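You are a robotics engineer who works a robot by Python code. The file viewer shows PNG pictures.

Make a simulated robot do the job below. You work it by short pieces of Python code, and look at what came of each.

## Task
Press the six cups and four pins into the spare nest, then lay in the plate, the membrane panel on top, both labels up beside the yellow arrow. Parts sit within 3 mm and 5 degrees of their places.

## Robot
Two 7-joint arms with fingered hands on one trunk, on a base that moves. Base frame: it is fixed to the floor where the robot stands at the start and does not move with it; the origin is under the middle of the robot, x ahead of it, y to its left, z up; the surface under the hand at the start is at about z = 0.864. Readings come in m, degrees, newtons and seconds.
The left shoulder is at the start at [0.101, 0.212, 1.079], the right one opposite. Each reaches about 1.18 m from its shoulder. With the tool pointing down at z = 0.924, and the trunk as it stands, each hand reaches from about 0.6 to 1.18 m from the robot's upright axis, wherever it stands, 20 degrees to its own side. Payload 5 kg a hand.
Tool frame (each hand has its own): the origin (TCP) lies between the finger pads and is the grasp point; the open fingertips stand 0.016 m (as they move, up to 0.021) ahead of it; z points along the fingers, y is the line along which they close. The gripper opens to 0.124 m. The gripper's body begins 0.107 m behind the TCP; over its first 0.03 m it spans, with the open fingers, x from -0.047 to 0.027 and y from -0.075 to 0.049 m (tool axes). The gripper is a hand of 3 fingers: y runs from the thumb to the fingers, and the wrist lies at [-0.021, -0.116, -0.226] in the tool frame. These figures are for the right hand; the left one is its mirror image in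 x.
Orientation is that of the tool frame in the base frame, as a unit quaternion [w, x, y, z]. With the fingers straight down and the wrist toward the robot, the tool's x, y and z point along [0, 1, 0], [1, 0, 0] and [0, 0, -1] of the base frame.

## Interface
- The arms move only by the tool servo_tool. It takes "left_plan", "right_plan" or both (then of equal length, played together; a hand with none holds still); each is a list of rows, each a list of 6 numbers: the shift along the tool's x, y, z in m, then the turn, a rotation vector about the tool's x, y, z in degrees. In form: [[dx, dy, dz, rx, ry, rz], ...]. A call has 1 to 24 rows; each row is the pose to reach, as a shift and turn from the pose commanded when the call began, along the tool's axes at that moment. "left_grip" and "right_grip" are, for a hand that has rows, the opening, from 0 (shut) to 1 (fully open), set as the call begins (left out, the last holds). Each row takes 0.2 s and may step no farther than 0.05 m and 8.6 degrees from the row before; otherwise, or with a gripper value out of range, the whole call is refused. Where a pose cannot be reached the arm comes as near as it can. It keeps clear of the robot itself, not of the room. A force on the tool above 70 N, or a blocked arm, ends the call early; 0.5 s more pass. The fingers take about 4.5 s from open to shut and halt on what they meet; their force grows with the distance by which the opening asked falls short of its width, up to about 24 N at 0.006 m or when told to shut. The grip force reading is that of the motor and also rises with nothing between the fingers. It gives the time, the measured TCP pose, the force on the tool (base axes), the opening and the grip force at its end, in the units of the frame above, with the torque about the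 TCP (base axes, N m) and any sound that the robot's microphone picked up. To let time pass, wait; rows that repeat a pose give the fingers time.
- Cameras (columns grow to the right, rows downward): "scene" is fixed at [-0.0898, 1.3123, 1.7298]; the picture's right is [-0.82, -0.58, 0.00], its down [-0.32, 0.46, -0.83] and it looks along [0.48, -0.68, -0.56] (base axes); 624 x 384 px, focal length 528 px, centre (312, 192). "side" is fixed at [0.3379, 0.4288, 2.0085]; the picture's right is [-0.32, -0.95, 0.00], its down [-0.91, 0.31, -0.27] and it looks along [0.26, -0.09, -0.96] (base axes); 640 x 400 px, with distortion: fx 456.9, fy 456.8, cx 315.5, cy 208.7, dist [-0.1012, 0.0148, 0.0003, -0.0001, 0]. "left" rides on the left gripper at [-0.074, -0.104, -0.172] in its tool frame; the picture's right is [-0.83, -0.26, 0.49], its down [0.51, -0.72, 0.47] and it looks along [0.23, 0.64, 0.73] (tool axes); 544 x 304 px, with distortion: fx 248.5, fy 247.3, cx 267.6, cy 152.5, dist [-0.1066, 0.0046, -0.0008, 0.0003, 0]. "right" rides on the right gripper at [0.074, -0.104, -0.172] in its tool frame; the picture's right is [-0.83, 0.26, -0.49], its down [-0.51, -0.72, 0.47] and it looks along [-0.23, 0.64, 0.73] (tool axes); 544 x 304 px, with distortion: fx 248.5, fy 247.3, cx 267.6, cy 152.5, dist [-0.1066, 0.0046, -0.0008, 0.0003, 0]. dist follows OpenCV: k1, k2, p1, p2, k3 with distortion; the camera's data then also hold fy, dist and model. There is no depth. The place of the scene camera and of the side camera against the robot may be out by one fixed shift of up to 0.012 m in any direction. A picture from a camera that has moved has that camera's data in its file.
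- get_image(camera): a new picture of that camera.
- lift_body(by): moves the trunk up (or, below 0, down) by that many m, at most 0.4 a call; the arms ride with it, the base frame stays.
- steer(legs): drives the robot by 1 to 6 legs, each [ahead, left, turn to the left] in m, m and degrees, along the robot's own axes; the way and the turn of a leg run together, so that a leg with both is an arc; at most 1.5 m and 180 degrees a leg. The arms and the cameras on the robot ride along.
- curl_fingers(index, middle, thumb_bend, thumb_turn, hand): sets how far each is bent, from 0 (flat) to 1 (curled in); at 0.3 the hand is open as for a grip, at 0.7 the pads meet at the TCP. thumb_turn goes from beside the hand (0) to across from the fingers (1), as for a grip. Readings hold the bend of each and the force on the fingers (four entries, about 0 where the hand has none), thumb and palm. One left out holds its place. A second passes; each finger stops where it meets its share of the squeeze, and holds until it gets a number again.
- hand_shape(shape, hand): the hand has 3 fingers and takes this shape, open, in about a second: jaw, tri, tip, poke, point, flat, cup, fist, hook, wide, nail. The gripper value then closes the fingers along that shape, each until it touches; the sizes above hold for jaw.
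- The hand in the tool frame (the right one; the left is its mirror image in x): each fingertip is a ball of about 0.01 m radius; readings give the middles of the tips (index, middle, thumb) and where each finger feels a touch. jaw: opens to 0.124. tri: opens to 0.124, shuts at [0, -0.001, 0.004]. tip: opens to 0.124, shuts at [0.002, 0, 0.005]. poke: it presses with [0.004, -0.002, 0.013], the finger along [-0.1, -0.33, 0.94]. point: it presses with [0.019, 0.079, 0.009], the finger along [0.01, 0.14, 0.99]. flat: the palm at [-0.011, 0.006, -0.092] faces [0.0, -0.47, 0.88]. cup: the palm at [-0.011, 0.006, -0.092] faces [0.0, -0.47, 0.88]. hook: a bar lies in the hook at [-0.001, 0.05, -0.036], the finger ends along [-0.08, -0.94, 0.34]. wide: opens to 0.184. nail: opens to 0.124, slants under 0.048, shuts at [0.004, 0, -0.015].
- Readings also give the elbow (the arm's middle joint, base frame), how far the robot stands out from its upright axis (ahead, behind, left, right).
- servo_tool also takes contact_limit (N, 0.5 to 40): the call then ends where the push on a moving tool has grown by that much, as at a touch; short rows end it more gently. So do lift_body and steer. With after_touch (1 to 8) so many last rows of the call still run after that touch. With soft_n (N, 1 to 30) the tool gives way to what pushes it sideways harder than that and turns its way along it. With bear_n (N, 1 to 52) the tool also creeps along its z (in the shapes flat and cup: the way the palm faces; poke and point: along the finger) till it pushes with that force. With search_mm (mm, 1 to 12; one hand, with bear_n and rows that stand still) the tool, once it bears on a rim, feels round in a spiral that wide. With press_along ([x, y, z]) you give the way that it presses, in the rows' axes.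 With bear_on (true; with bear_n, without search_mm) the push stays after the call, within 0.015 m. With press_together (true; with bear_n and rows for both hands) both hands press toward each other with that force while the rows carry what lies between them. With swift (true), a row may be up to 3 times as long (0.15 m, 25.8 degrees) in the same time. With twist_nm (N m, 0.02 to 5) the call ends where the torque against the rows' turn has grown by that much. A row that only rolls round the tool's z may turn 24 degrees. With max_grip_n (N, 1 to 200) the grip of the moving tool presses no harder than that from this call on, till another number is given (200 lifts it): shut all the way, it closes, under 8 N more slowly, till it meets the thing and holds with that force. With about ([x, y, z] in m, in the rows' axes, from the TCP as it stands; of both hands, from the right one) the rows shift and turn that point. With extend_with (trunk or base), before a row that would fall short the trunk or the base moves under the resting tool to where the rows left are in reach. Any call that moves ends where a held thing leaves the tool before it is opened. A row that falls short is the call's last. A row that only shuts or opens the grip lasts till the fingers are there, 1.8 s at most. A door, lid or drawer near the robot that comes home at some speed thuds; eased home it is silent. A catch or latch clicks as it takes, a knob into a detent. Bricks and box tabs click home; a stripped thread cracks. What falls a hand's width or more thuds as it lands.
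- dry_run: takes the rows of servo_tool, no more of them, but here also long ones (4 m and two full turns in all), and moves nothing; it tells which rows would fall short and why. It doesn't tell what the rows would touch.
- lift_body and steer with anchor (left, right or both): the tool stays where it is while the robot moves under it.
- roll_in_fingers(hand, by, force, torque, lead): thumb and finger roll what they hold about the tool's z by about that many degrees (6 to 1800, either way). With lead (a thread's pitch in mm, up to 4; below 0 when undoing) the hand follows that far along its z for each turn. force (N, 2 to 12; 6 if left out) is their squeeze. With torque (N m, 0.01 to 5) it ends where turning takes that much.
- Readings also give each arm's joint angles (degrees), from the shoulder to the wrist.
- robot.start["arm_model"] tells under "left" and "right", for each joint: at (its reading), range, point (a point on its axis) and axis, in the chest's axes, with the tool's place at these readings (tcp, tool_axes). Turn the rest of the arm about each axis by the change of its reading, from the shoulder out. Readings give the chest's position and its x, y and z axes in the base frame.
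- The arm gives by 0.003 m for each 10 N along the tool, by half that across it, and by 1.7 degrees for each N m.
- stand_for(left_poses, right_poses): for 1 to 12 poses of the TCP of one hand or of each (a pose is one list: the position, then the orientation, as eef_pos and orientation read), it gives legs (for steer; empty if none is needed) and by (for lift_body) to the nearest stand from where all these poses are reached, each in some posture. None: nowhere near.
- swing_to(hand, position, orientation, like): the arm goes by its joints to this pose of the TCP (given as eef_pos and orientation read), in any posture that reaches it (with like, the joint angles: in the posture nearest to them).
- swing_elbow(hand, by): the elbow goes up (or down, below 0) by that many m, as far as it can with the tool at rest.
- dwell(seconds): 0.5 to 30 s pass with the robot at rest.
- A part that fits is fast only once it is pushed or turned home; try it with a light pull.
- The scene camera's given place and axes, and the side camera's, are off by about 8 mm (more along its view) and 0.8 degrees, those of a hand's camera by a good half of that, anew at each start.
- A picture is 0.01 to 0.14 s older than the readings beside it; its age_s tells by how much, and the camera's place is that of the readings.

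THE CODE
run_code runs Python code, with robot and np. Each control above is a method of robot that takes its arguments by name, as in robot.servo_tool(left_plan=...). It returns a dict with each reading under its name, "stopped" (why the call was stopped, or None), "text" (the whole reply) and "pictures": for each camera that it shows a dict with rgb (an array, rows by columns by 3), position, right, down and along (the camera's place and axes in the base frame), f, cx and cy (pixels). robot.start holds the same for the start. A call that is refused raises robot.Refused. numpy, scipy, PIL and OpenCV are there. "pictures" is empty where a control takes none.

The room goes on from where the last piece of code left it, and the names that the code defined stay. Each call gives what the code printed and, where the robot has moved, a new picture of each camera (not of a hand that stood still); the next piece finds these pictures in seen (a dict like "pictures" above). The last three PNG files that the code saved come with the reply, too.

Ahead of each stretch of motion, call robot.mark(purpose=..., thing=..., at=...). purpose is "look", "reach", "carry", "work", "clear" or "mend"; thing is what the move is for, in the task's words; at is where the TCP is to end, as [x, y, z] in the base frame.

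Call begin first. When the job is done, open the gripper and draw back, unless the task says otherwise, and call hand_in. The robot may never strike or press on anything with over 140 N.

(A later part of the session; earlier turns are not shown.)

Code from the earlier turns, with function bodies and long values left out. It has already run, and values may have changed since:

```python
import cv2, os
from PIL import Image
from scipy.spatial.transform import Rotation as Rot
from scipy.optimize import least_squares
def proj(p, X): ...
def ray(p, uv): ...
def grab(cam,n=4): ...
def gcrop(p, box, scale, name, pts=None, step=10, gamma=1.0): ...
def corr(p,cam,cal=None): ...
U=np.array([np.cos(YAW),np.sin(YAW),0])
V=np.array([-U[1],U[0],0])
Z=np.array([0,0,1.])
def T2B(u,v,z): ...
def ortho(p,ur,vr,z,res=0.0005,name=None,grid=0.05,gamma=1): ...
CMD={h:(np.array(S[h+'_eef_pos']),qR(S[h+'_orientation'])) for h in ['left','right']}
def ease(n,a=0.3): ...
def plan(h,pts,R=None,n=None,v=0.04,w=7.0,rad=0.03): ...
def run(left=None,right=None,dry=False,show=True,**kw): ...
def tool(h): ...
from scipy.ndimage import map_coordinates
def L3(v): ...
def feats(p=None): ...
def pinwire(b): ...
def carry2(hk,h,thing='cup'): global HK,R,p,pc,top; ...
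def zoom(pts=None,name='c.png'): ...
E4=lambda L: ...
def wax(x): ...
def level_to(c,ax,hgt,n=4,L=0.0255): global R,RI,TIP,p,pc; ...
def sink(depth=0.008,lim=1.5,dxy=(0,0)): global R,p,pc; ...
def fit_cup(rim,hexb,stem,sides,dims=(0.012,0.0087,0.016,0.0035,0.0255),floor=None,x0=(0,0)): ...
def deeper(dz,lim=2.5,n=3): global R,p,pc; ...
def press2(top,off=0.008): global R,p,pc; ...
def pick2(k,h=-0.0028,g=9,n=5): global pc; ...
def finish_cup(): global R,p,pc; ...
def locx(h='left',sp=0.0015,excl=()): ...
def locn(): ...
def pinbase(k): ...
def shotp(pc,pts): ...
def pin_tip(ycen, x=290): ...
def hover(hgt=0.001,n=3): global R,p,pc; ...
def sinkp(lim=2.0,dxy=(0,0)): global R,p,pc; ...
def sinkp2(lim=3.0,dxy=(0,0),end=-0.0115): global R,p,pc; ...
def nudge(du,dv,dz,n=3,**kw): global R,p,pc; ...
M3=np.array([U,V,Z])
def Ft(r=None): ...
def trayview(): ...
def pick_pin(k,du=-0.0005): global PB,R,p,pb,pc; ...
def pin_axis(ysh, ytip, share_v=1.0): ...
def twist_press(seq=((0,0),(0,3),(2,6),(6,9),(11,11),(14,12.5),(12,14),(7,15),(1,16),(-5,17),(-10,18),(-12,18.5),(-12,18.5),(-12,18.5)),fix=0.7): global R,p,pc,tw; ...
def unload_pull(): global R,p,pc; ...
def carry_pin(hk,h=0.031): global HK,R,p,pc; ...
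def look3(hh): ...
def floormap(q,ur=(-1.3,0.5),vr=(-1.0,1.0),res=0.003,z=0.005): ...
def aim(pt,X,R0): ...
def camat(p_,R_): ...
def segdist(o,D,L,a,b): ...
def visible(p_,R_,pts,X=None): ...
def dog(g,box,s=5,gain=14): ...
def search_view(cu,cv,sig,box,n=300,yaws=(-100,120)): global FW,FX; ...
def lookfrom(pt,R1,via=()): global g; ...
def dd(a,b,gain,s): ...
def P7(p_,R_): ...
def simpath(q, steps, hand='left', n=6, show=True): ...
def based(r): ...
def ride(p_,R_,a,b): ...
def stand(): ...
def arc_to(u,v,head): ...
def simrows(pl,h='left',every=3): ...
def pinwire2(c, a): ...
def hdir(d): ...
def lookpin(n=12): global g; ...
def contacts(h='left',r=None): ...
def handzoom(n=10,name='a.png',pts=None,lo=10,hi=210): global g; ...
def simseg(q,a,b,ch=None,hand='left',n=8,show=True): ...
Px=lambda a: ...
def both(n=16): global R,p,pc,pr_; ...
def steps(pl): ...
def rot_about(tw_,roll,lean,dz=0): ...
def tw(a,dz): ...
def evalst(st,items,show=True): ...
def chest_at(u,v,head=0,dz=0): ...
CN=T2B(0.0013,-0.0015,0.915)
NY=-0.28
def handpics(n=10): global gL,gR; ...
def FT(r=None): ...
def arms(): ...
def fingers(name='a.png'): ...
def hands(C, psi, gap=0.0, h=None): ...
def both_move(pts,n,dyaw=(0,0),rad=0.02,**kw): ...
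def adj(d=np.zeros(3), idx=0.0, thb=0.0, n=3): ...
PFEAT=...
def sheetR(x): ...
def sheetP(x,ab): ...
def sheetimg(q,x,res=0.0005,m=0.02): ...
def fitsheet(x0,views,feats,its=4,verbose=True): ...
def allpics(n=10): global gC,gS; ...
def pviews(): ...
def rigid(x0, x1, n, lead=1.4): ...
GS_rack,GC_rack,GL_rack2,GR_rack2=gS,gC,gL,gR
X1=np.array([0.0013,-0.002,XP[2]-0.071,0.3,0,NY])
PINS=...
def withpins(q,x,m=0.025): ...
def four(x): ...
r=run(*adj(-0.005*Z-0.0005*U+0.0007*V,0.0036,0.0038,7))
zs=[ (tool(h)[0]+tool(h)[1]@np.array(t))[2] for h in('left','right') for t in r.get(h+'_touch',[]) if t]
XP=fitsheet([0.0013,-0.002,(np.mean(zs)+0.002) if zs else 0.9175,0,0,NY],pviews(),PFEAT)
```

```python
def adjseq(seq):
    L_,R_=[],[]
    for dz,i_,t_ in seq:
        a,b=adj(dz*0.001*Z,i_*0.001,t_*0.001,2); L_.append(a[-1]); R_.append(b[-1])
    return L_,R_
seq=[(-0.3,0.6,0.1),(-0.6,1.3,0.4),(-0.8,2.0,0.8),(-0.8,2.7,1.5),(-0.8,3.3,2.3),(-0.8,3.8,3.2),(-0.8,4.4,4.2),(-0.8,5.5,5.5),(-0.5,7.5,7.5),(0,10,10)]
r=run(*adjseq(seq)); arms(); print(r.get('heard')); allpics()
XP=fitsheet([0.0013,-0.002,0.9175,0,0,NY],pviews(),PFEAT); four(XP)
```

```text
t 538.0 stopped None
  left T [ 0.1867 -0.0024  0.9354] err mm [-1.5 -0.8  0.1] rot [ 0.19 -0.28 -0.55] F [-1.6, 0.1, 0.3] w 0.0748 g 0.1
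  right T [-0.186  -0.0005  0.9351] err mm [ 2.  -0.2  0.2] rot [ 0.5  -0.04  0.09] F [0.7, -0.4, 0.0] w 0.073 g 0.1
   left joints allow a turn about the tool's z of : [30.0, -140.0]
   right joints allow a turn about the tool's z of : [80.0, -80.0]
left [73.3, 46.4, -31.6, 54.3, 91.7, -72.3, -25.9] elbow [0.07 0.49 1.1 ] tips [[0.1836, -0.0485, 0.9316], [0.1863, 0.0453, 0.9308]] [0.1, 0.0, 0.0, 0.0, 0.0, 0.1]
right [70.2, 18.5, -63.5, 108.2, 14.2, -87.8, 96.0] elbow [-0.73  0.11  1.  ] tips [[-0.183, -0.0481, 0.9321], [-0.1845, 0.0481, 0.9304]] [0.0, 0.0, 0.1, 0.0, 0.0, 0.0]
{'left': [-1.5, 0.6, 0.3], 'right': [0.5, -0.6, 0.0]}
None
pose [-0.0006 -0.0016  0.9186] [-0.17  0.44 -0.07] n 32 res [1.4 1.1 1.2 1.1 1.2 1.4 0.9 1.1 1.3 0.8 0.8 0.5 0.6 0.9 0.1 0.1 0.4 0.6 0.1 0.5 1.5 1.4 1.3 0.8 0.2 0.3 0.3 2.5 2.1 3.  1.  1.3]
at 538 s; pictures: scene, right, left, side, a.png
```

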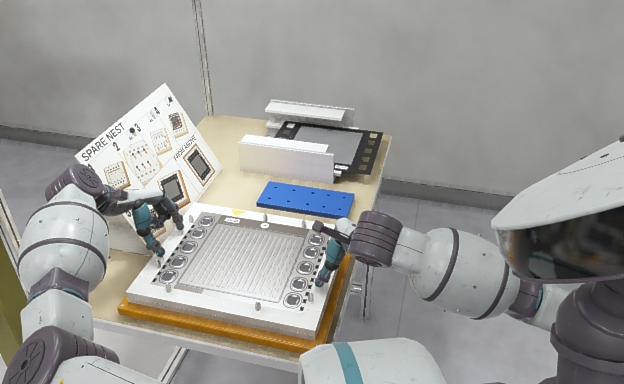

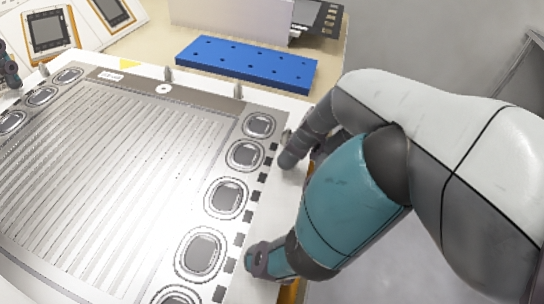

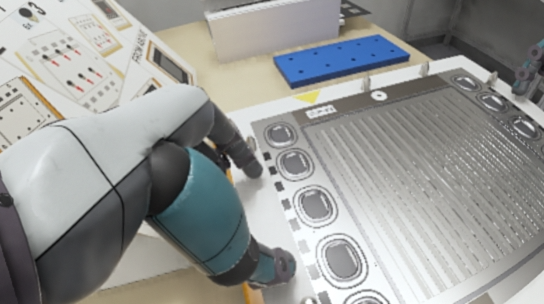

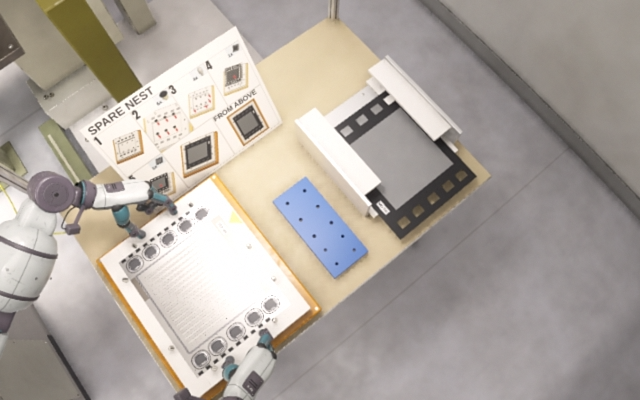

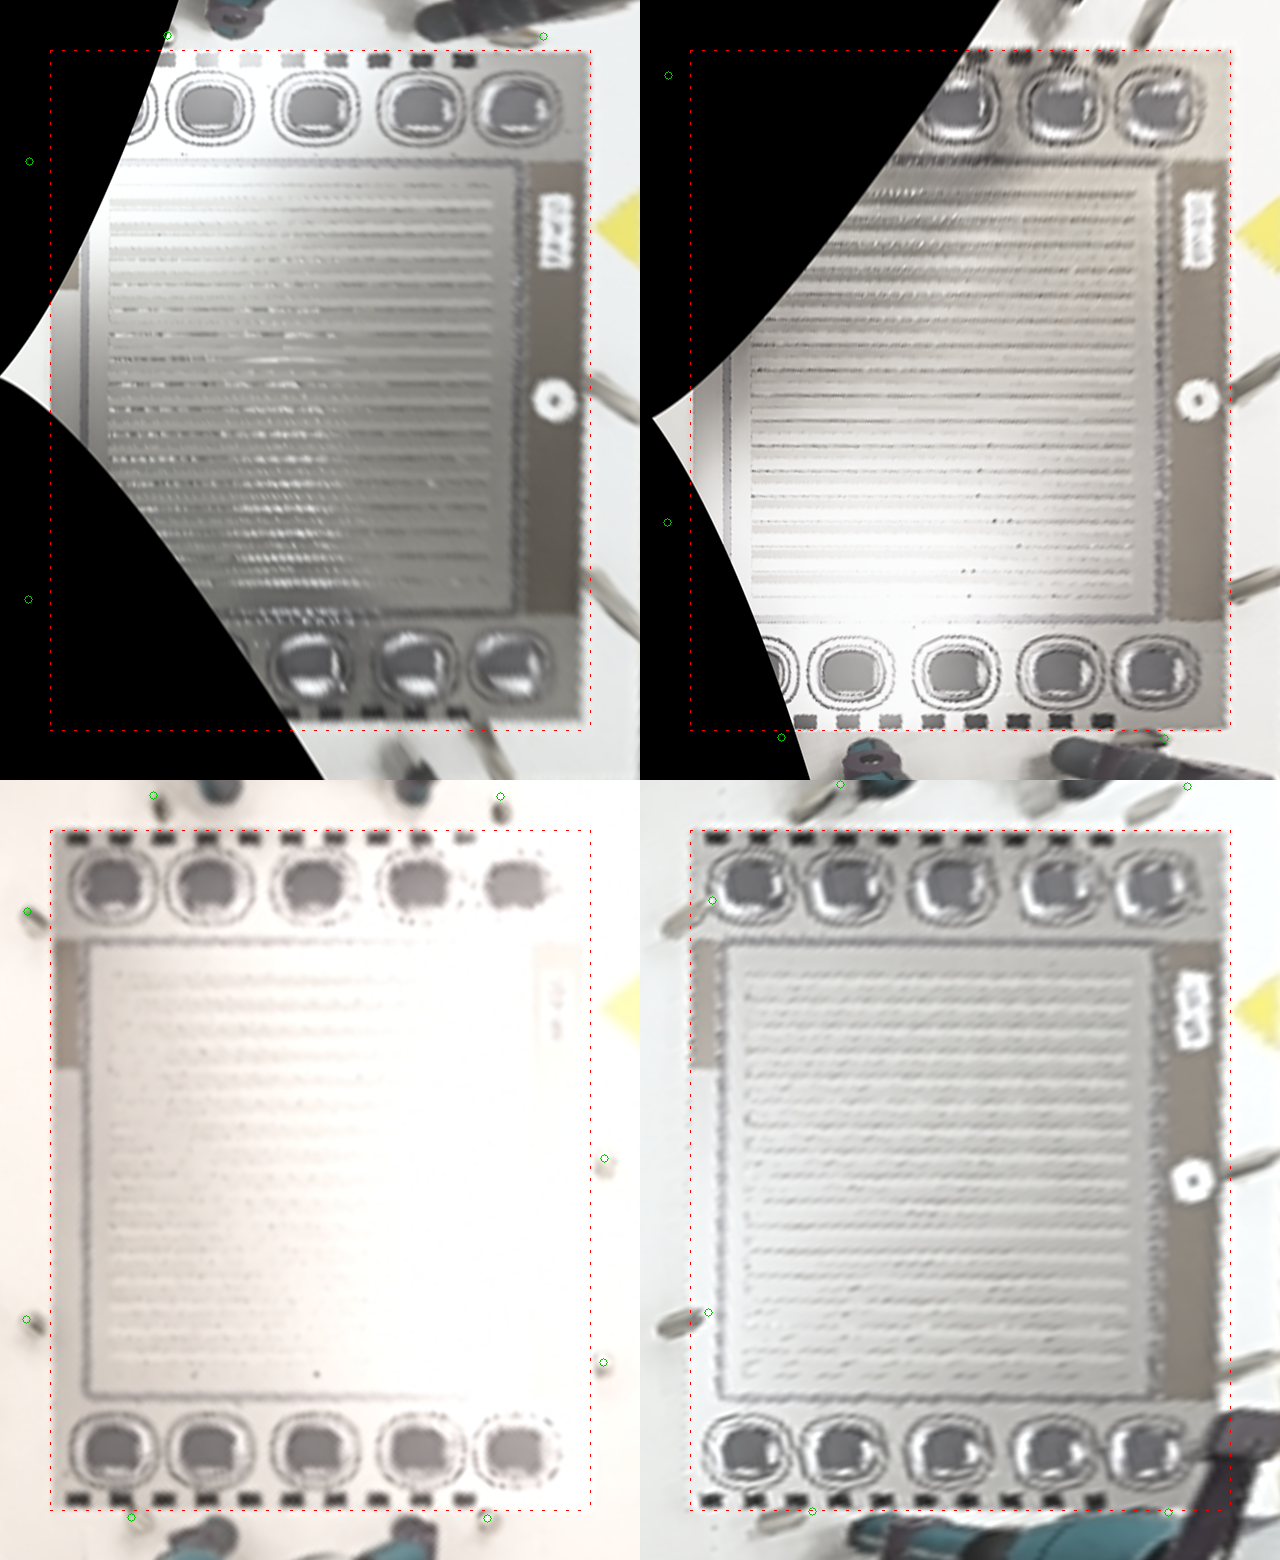

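```python
gS=corr(grab('side',30),'side'); gC=corr(grab('scene',30),'scene')
ortho(gS,(-0.27,0.26),(-0.80,-0.38),0.894,0.0005,'a.png',gamma=1.3)
gcrop(gC,(225,90,400,190),8,'b.png',None,step=20)
Image.fromarray(np.vstack([gcrop(GL_rack2,(190,0,380,95),7,None,None,step=20),gcrop(GR_rack2,(160,0,350,85),7,None,None,step=20)])).save('c.png')
```

```text
at 538 s; pictures: a.png, b.png, c.png
```

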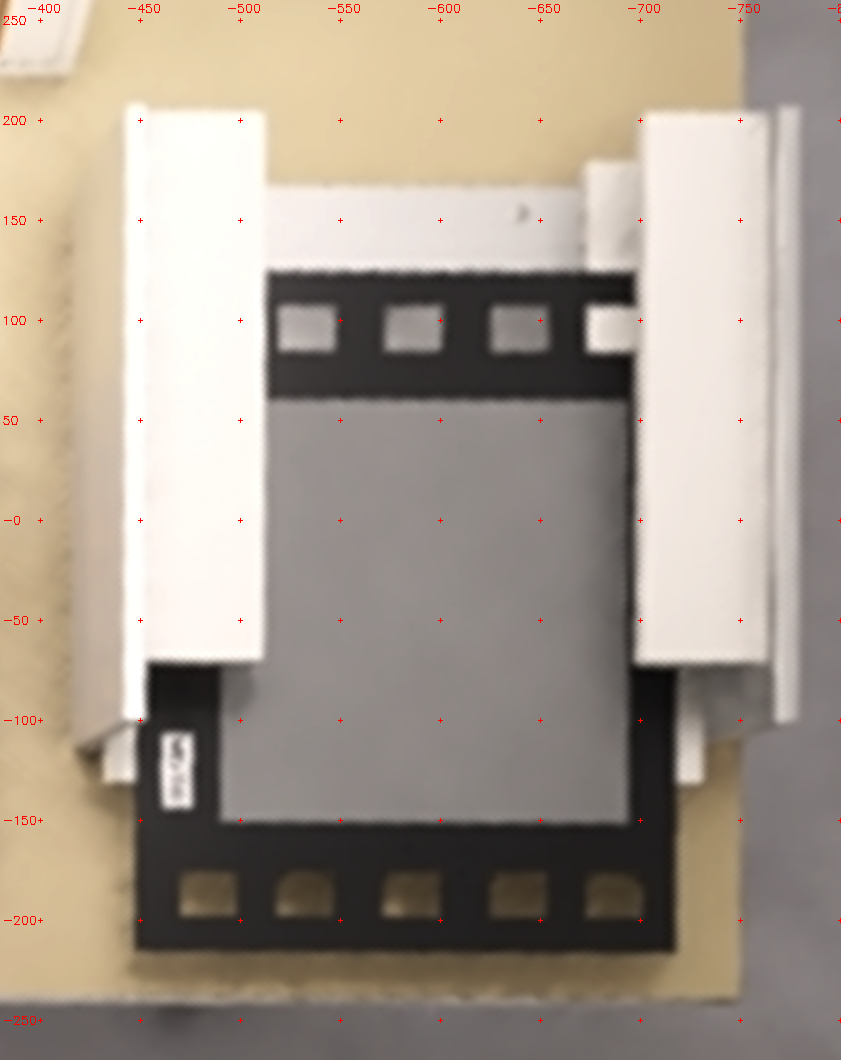

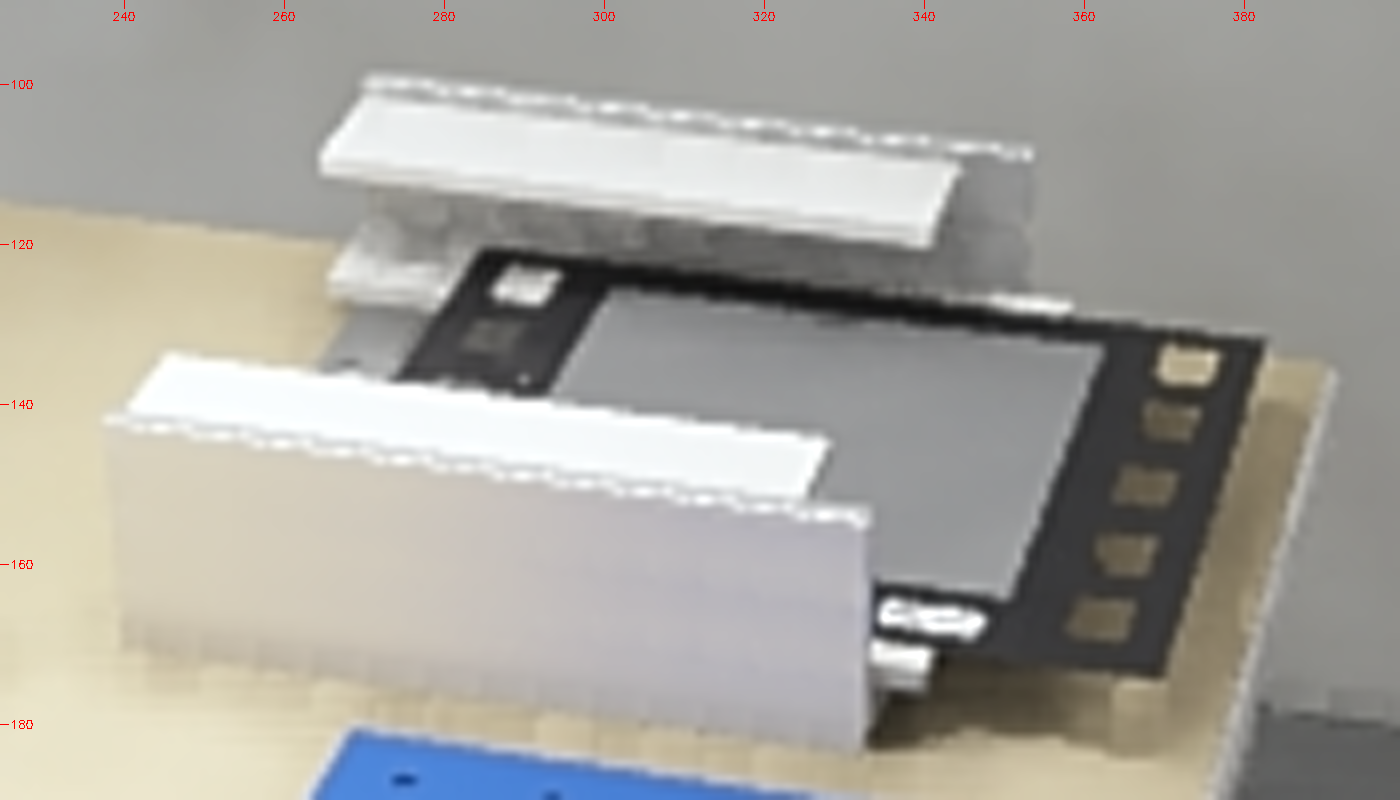

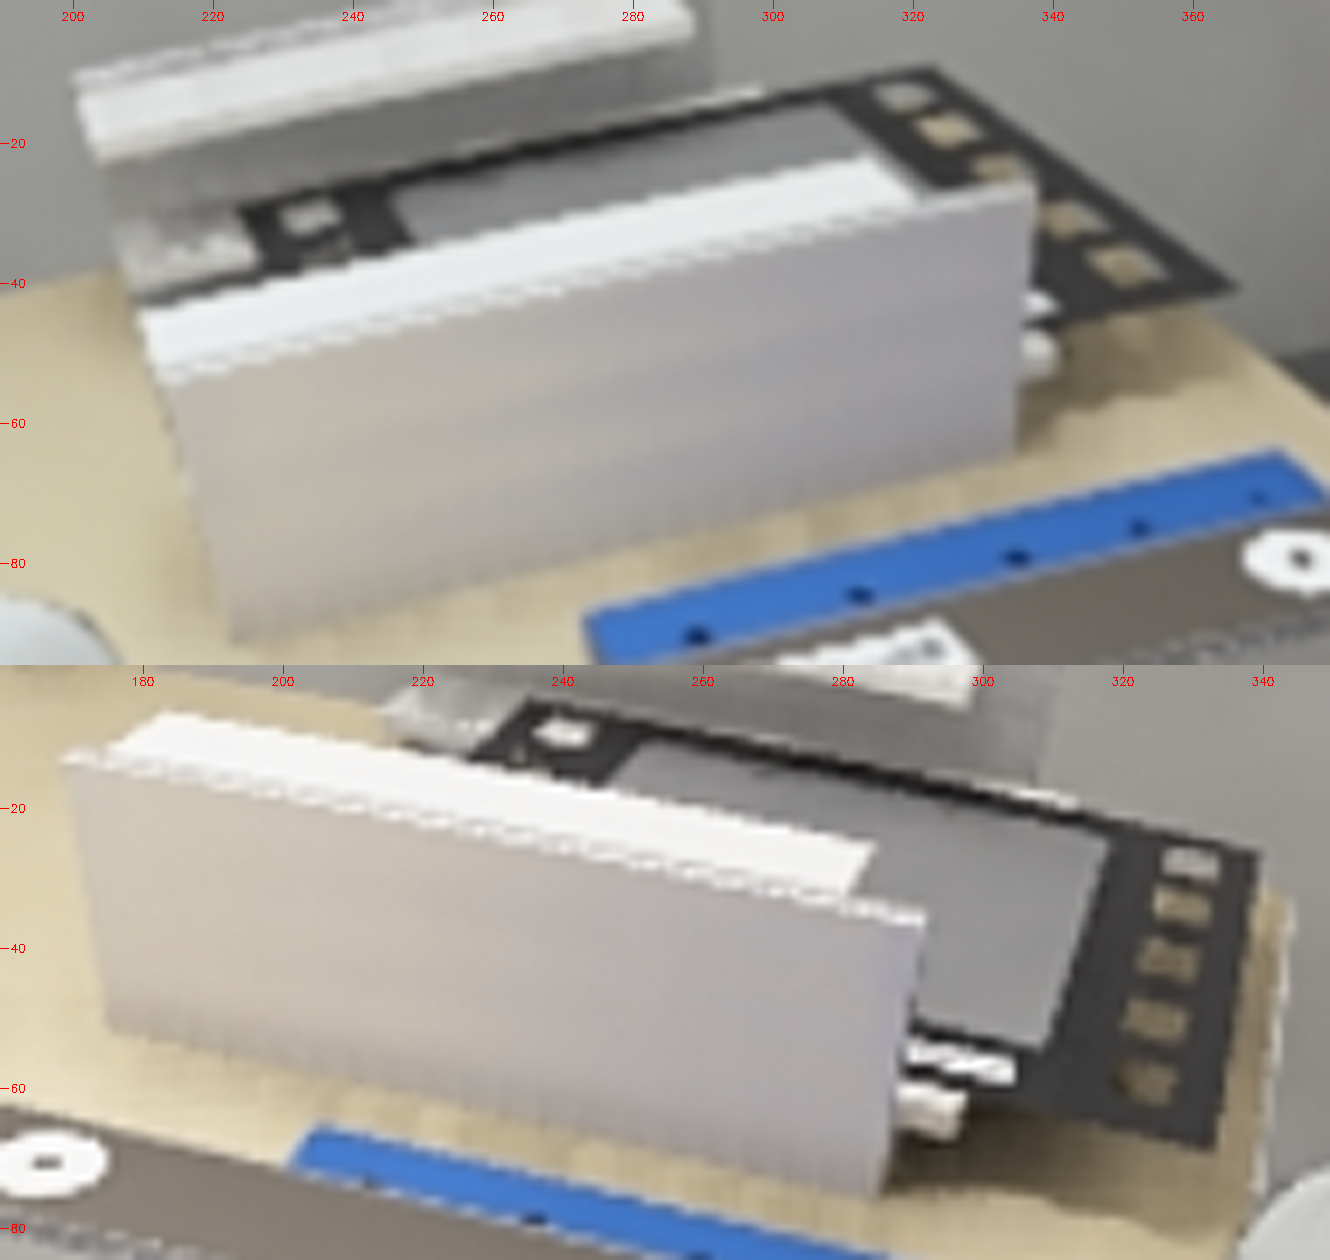

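```python
CMB=T2B(-0.0455,-0.5832,0.892); PSM=-90.2
SA2=(-0.59,0.05,-69)
evalst(SA2,[(CMB,PSM),(CMB-0.23*U,PSM),(CMB-0.23*U+0.12*Z,PSM),(CMB-0.1*U+0.13*Z,PSM)])
pl,pr=adj(0.085*Z-0.015*U,0.004,0.004,5)
robot.mark(purpose='clear',thing='plate',at=L3(pl[-1][0]))
pl=plan('left',[CMD['left'][0]+0.04*Z,pl[-1][0]],pl[-1][1],n=5); pr=plan('right',[CMD['right'][0]+0.04*Z,pr[-1][0]],pr[-1][1],n=5)
r=run(pl,pr)
robot.mark(purpose='reach',thing='membrane panel',at=L3(hands(CMB,PSM)['left'][0]))
r=based(robot.steer(legs=[arc_to(*SA2)]))
H=hands(CMB+0.085*Z,PSM,gap=0.012)
pl=plan('left',[H['left'][0]],H['left'][1],n=4); pr=plan('right',[H['right'][0]],H['right'][1],n=4)
handpics(); Image.fromarray(np.hstack([ortho(q,(-0.26,0.2),(-0.76,-0.40),0.894,0.0005,gamma=0.7) for q in(gL,gR)])).save('a.png')
```

```text
left [-0.05 -0.58  0.89] -90.2 [ 73  46 -38  54  94 -67 -25] 0.0 elbow [ 0.04 -0.08  1.1 ]
   left [-0.28 -0.58  0.89] -90.2 [ 65  50 -47  90  82 -54   8] 0.0 elbow [ 0.04 -0.03  1.07]
   left [-0.28 -0.58  1.01] -90.2 [ 77  55 -52  95  87 -58  15] 0.0 elbow [ 0.07 -0.03  1.14]
   left [-0.15 -0.58  1.02] -90.2 [ 78  54 -46  79  95 -65  -2] 0.0 elbow [ 0.07 -0.04  1.15]
   right [-0.05 -0.58  0.89] -90.2 [ 71  22 -68 105  16 -81  99] 0.0 elbow [-0.78 -0.46  1.01]
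   right [-0.28 -0.58  0.89] -90.2 [ 56  48 -55 125  20 -74  93] 0.0 elbow [-1.   -0.39  1.02]
   right [-0.28 -0.58  1.01] -90.2 [ 80  54 -68 131  35 -79 102] 0.0 elbow [-1.01 -0.46  1.14]
   right [-0.15 -0.58  1.02] -90.2 [ 92  38 -79 121  35 -83 110] 0.0 elbow [-0.88 -0.53  1.17]
t 539.4 stopped None
  left T [ 0.1773 -0.0024  1.0186] err mm [-0.  -0.2 -1.7] rot [ 0.23 -0.4  -0.45] F [0.6, 0.2, -0.6] w 0.0748 g 0.1
  right T [-0.2055  0.      1.0188] err mm [ 1.4  0.1 -1.1] rot [ 0.5  -0.04  0.09] F [-0.3, -0.3, -0.4] w 0.073 g 0.0
   left joints allow a turn about the tool's z of : [40.0, -150.0]
   right joints allow a turn about the tool's z of : [70.0, -260.0]
t 542.8 None base [-0.5879  0.0476] -69.45326638829061 chest [-0.5762  0.0127  1.3032] [ 0.6  -0.71 -0.37] [-0.484, 0.079] None
  left [ 0.1446 -0.5775  1.02  ] [77.3, 49.1, -32.6, 60.5, 91.7, -75.8, -18.6] elbow [ 0.06 -0.08  1.13] [-0.1, 0.4, 0.3]
  right [-0.2378 -0.5727  1.0208] [75.1, 19.5, -59.6, 113.4, 20.3, -95.1, 94.6] elbow [-0.76 -0.48  1.04] [-0.7, 0.0, 0.9]
at 543 s; pictures: scene, right, left, side, a.png
```

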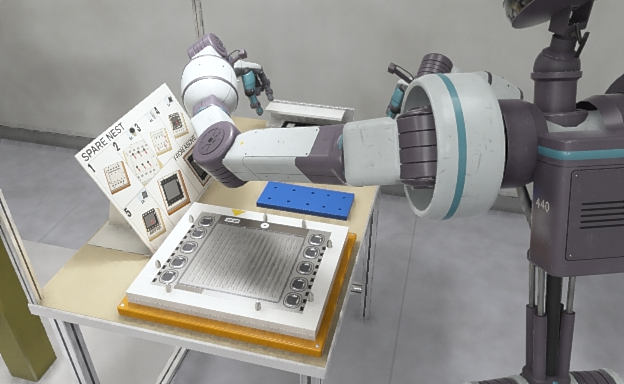

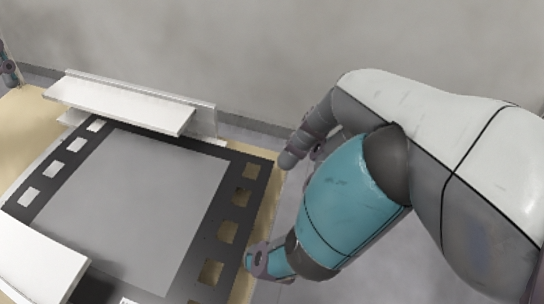

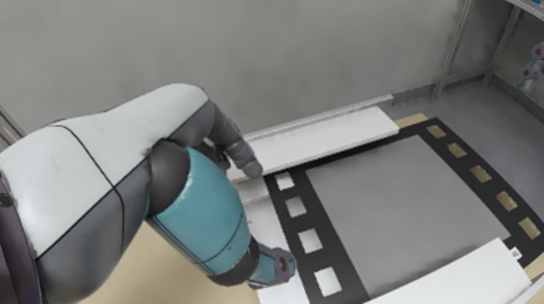

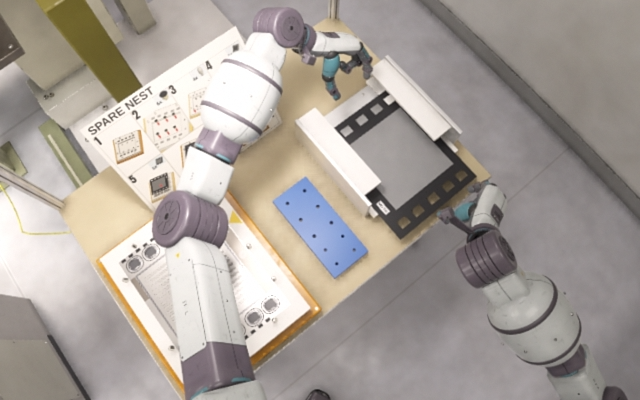

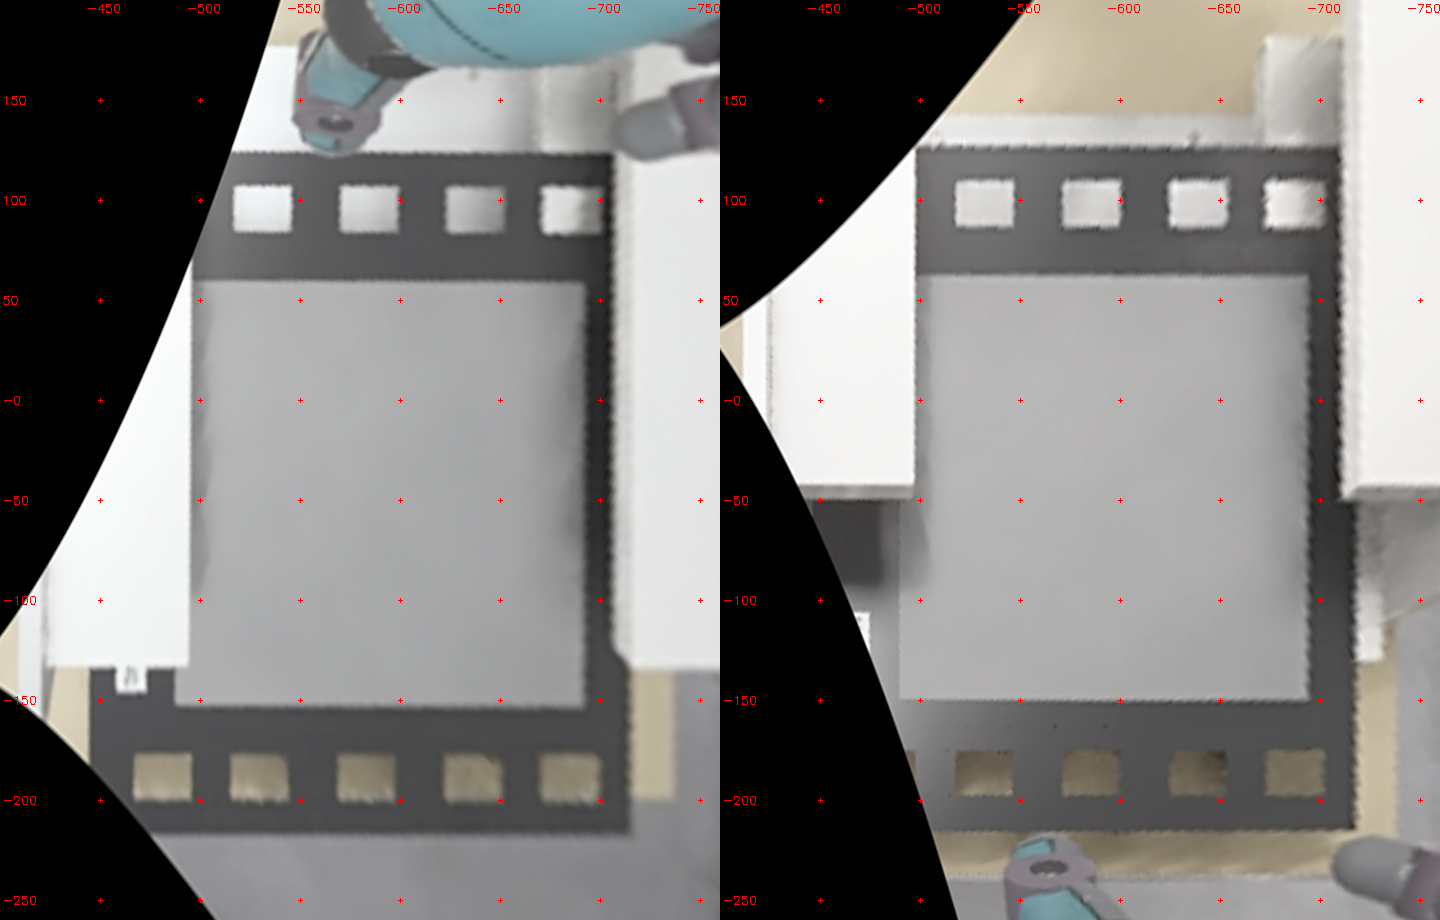

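```python
CMB=T2B(-0.045,-0.582,0.893); HH=0.012
H0=hands(CMB+0.08*Z,PSM,gap=0.010); H1=hands(CMB,PSM,gap=0.009); H2=hands(CMB,PSM,gap=-0.0003)
pl,pr=[plan(h,[H0[h][0],H1[h][0],H2[h][0]],H2[h][1],n=13,rad=0.006) for h in('left','right')]
if 'short' not in run(pl,pr,dry=True)['text']:
    r=run(pl,pr); arms(); print(r.get('left_touch'),r.get('right_touch')); handpics(); fingers()
```

```text
every row is in reach
left fingertips at the last pose, as now bent (base frame): [[0.878, 0.099, 0.879], [0.897, 0.158, 0.93], [0.849, 0.188, 0.88]]
right fingertips at the last pose, as now bent (base frame): [[0.549, -0.02, 0.879], [0.495, 0.014, 0.93], [0.514, 0.068, 0.88]]
t 545.9 stopped None
  left T [ 0.1314 -0.5863  0.8841] err mm [-0.4 -4.1 -0.5] rot [-0.2   0.02 -0.06] F [-0.3, 0.0, -0.3] w 0.0748 g 0.0
  right T [-0.224  -0.5821  0.8844] err mm [-0.5 -0.9 -0.2] rot [ 0.06 -0.01 -0.03] F [-1.1, -0.3, -0.7] w 0.073 g 0.0
   left joints allow a turn about the tool's z of : [30.0, -140.0]
   right joints allow a turn about the tool's z of : [90.0, -360.0]
left [70.6, 44.3, -32.2, 54.0, 90.4, -69.6, -25.7] elbow [ 0.03 -0.09  1.09] tips [[0.1284, -0.6323, 0.8792], [0.1308, -0.5385, 0.8807]] [0.0, 0.1, 0.1, 0.0, 0.0, 0.1]
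right [67.5, 19.6, -64.2, 104.9, 13.5, -82.2, 95.6] elbow [-0.77 -0.44  0.99] tips [[-0.2208, -0.6297, 0.8803], [-0.2226, -0.5335, 0.8808]] [0.0, 0.1, 0.0, 0.0, 0.0, 0.0]
{'left': [-0.3, 0.1, -0.3], 'right': [-1.1, 0.1, -0.7]}
None None
at 546 s; pictures: scene, right, left, side, a.png
```

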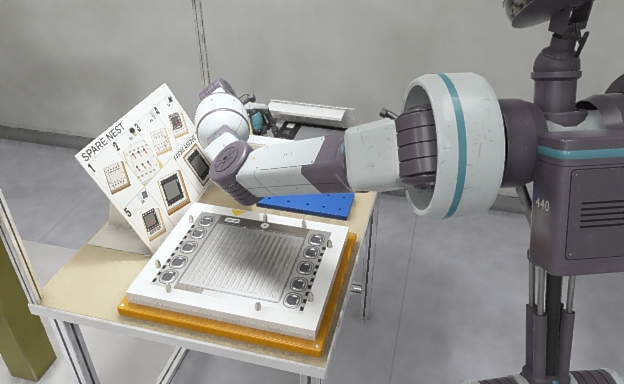

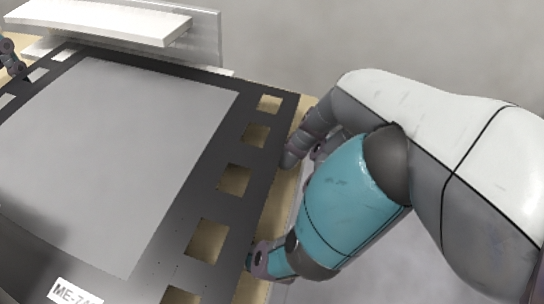

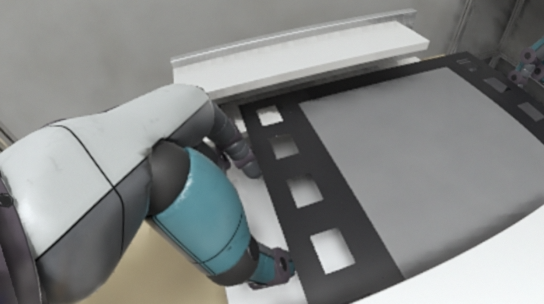

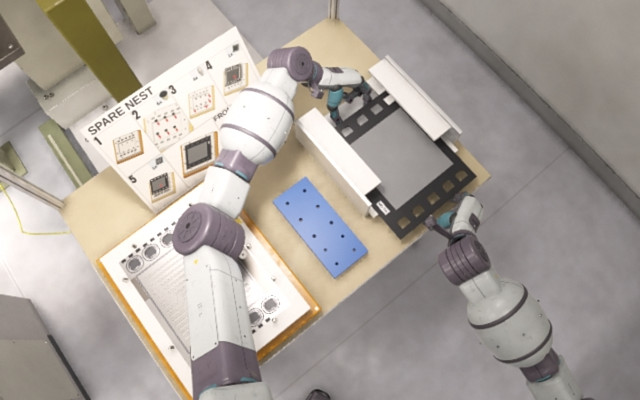

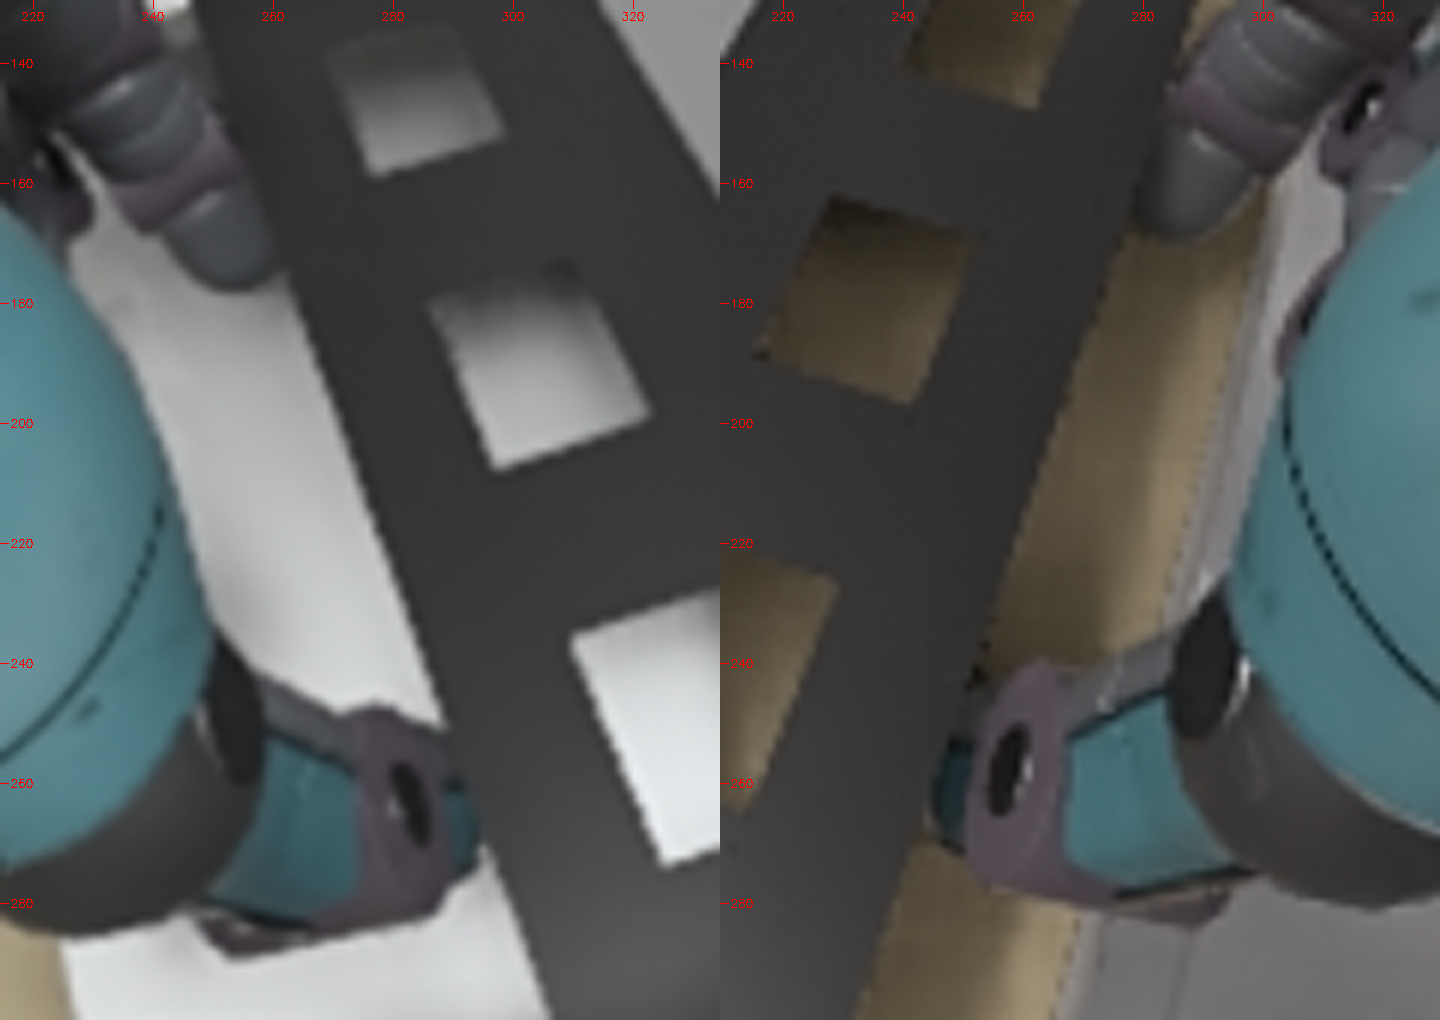

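```python
pl,pr=adj(0.001*U,-0.0025,-0.003,3); pl=[(a+0.002*V*s,b) for (a,b),s in zip(pl,ease(3))]
r=run(pl,pr); arms(); print(r.get('left_touch'),r.get('right_touch')); handpics(); fingers()
```

```text
t 547.0 stopped None
  left T [ 0.1307 -0.5838  0.8822] err mm [ 0.4 -3.2 -2.4] rot [-0.09 -0.05  0.11] F [1.6, 1.4, -0.1] w 0.0754 g 0.1
  right T [-0.2209 -0.5816  0.8837] err mm [-1.3 -0.6 -0.9] rot [-0.02 -0.02  0.13] F [-1.6, -0.8, -0.3] w 0.0755 g 0.1
   left_touch : [[-0.0089, 0.0532, -0.0087], None, None]
   right_touch : [[0.0094, 0.0527, -0.009], None, None]
   left joints allow a turn about the tool's z of : [30.0, -140.0]
   right joints allow a turn about the tool's z of : [90.0, -360.0]
left [70.0, 44.7, -32.1, 55.0, 90.3, -69.1, -24.6] elbow [ 0.03 -0.08  1.08] tips [[0.1287, -0.6306, 0.8772], [0.1297, -0.536, 0.8788]] [2.1, 0.1, 0.0, 0.0, 0.2, 0.1]
0 tip [ 0.1287 -0.6306  0.8772] touch [ 0.1254 -0.6369  0.8939] dist 18.1 dir [-0.18 -0.35  0.92]
right [67.5, 19.1, -64.2, 104.5, 13.3, -82.3, 95.6] elbow [-0.77 -0.44  0.98] tips [[-0.2181, -0.6299, 0.8798], [-0.2194, -0.5329, 0.88]] [2.2, 0.0, 0.0, 0.0, 0.1, 0.0]
0 tip [-0.2181 -0.6299  0.8798] touch [-0.2155 -0.6342  0.8959] dist 16.8 dir [ 0.15 -0.25  0.96]
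{'left': [2.0, 0.8, -0.1], 'right': [-1.8, -0.2, -0.3]}
[[-0.0089, 0.0532, -0.0087], None, None] [[0.0094, 0.0527, -0.009], None, None]
at 547 s; pictures: scene, right, side, a.png
```

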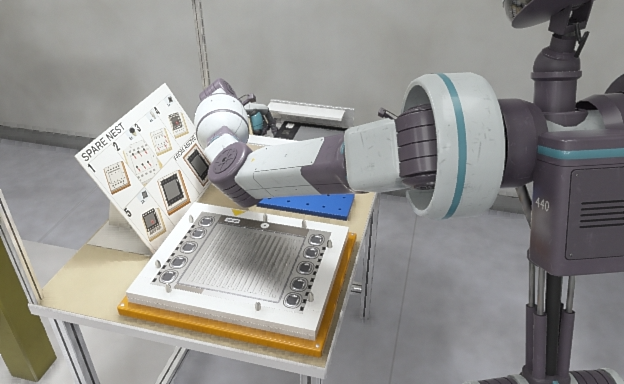

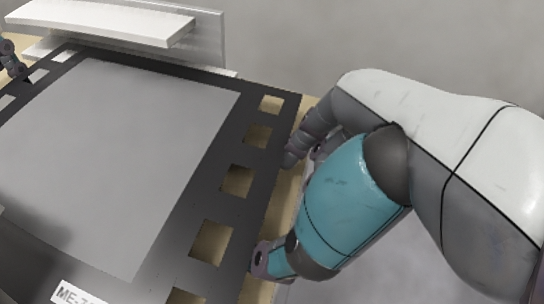

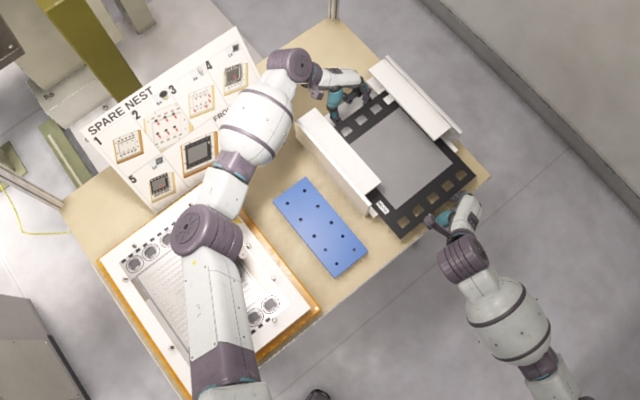

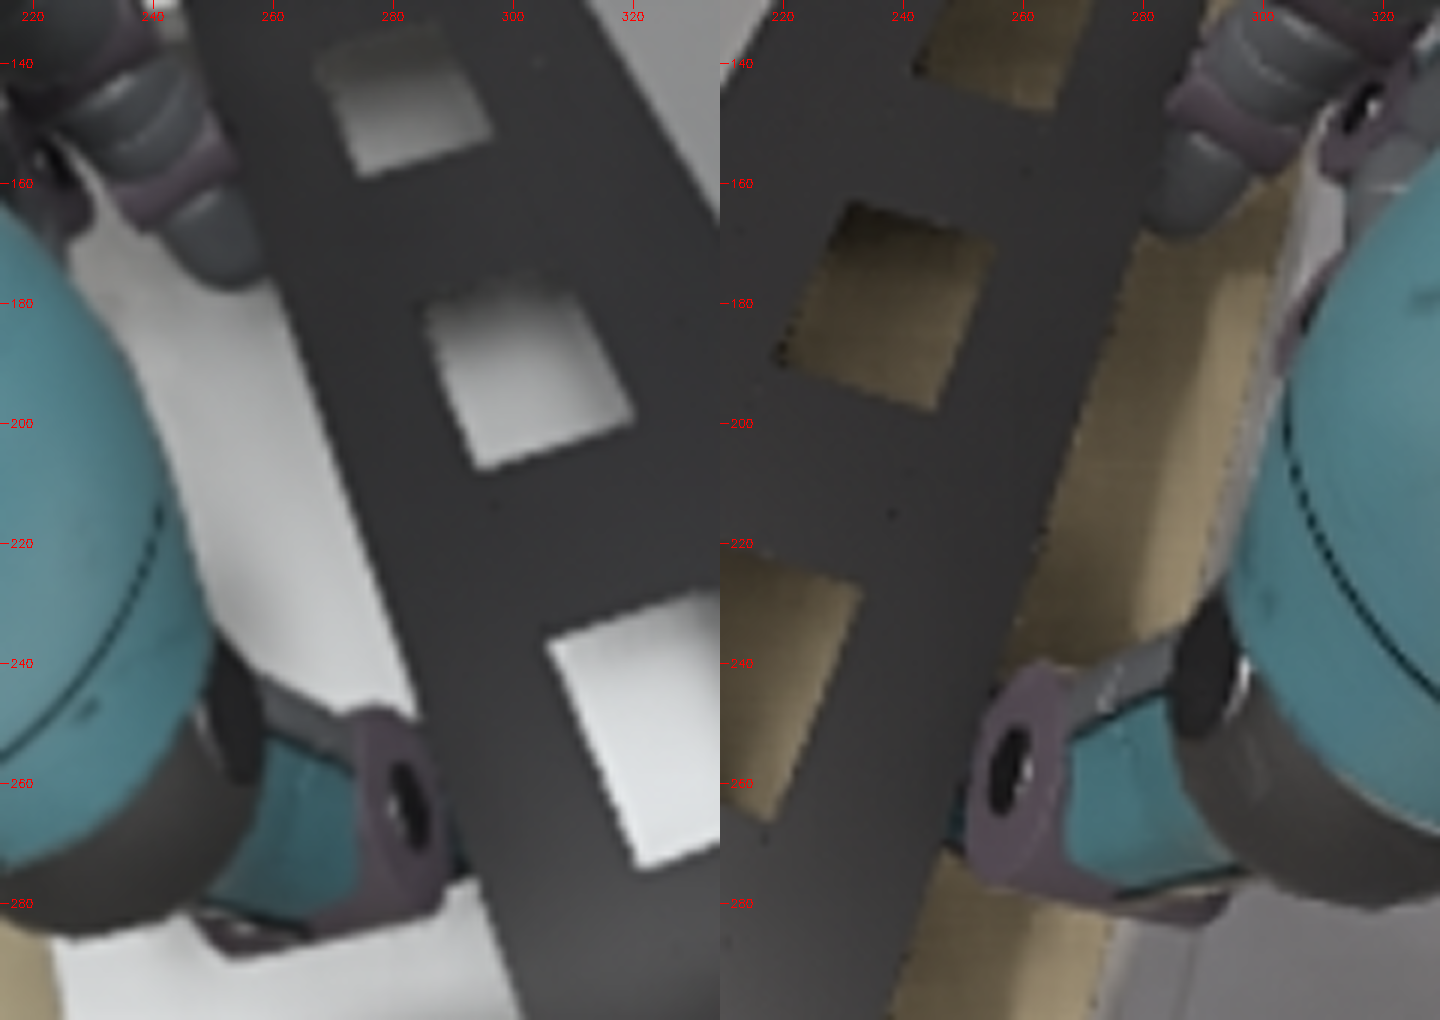

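```python
robot.mark(purpose='carry',thing='membrane panel',at=L3(hands(CN+0.03*Z,90)['left'][0]))
r=run(*adjseq([(0,-0.7,-0.8),(0,-1.5,-1.6),(1,-1.6,-1.9),(4,-1.6,-1.9),(8,-1.6,-1.9),(11,-1.6,-1.9),(12,-1.6,-1.9)])); arms(); print(r.get('left_touch'),r.get('right_touch')); allpics(); fingers('b.png')
MEDG=[]
for t in np.linspace(-0.095,0.095,9): MEDG+=[(t,0.0935,0,-1),(t,-0.111,0,1)]
for t in np.linspace(-0.10,0.085,9): MEDG+=[(0.1055,t,-1,0),(-0.1055,t,1,0)]
for t in np.linspace(-0.16,0.16,11): MEDG+=[(t,0.135,0,1),(t,-0.135,0,-1)]
for t in (-0.125,-0.105,-0.085,-0.02,0,0.02,0.085,0.105,0.125): MEDG+=[(0.17,t,1,0),(-0.17,t,-1,0)]
def fitedges(x0,views,its=(0.006,0.004,0.003),verbose=True):
    x=np.array(x0,float)
    for w_ in its:
        obs=[]
        for q,sg in views:
            G=q['rgbf'].mean(2); Hh,Ww=G.shape; cnt=0
            for a,b,na,nb in MEDG:
                s=np.arange(-w_-0.002,w_+0.00201,0.00025); n_=np.array([na,nb]); t_=np.array([-nb,na]); pr_=0
                X=sheetP(x,[a,b])[0]; d=X-q['position']; uv=proj(q,X)[0]
                if d@q['along']<0.05 or not(6<uv[0]<Ww-6 and 6<uv[1]<Hh-6) or np.linalg.norm(ray(q,uv)[0]-d/np.linalg.norm(d))>0.01: continue
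                for o in(-0.004,-0.002,0,0.002,0.004):
                    w=proj(q,sheetP(x,np.array([a,b])+o*t_+s[:,None]*n_)); pr_=pr_+map_coordinates(G,[w[:,1],w[:,0]],order=1,mode='nearest')/5
                lo,hi=pr_[:4].mean(),pr_[-4:].mean()
                if hi-lo<25: continue
                s0=s[-1]-np.clip((pr_-lo)/(hi-lo),0,1).mean()*(s[-1]-s[0])
                obs.append((q['position'],sheetP(x,np.array([a,b])+s0*n_)[0]-q['position'],np.array([a,b]),n_,sg*np.linalg.norm(d)/q['f'])); cnt+=1
            if verbose and w_==its[-1]: print(cnt,end=' ')
        O=np.array([o[0] for o in obs]); D=np.array([o[1] for o in obs]); AB=np.array([o[2] for o in obs]); NN=np.array([o[3] for o in obs]); SG=np.array([o[4] for o in obs])
        def fn(y):
            R_=sheetR(y); c=T2B(*y[:3]); X=O+D*(((c-O)@R_[:,2])/(D@R_[:,2]))[:,None]
            return np.r_[((((X-c)@R_)[:,:2]-AB)*NN).sum(1)/SG,(y-x0)/[.02,.02,.02,5,5,5]]
        s_=least_squares(fn,x,loss='cauchy',x_scale=[.001]*3+[.3]*3); x=s_.x
    if verbose: print('pose',np.round(x[:3],4),np.round(x[3:],2),'median res',np.round(np.median(np.abs(s_.fun[:-6])),2))
    return x
def mviews(): return [(gL,1.2),(gR,1.2),(gS,0.3),(gC,0.7)]
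XM=fitedges([-0.044,-0.582,0.907,0,0,-0.2],mviews()); four(XM)
```

```text
t 549.0 stopped None
  left T [ 0.1297 -0.5837  0.8969] err mm [ 1.  -2.8  0.3] rot [-0.1  -0.05  0.4 ] F [4.0, 1.9, -0.2] w 0.0736 g 0.0
  right T [-0.2206 -0.5836  0.8957] err mm [-1.9 -3.  -0.9] rot [-0.04 -0.   -0.18] F [-4.8, -1.9, 1.1] w 0.0711 g 0.4
   left_touch : [[-0.01, 0.0531, -0.0089], None, None]
   right_touch : [[0.0089, 0.0522, -0.009], None, [0.01, -0.0498, -0.01]]
   left joints allow a turn about the tool's z of : [40.0, -140.0]
   right joints allow a turn about the tool's z of : [90.0, -80.0]
left [70.0, 45.4, -31.9, 56.7, 90.1, -69.4, -23.0] elbow [ 0.03 -0.08  1.09] tips [[0.1263, -0.6307, 0.8921], [0.1283, -0.5358, 0.8935]] [4.7, 0.0, 0.1, 0.0, 0.2, 0.1]
0 tip [ 0.1263 -0.6307  0.8921] touch [ 0.124  -0.6367  0.9093] dist 18.3 dir [-0.13 -0.32  0.94]
right [68.4, 19.0, -64.1, 105.0, 13.8, -83.6, 96.1] elbow [-0.77 -0.45  0.98] tips [[-0.2188, -0.6294, 0.8912], [-0.2204, -0.5376, 0.891]] [4.3, 0.1, 0.0, 0.1, 0.7, 0.0]
0 tip [-0.2188 -0.6294  0.8912] touch [-0.2161 -0.6358  0.9077] dist 17.9 dir [ 0.15 -0.36  0.92]
2 tip [-0.2204 -0.5376  0.891 ] touch [-0.2159 -0.5338  0.909 ] dist 18.9 dir [0.23 0.2  0.95]
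{'left': [4.4, 0.4, -0.2], 'right': [-5.2, -0.1, 1.1]}
[[-0.01, 0.0531, -0.0089], None, None] [[0.0089, 0.0522, -0.009], None, [0.01, -0.0498, -0.01]]
40 44 46 26 pose [-0.0455 -0.5815  0.9091] [ 1.28  0.04 -0.13] median res 0.37
at 549 s; pictures: scene, right, left, side, b.png, a.png
```

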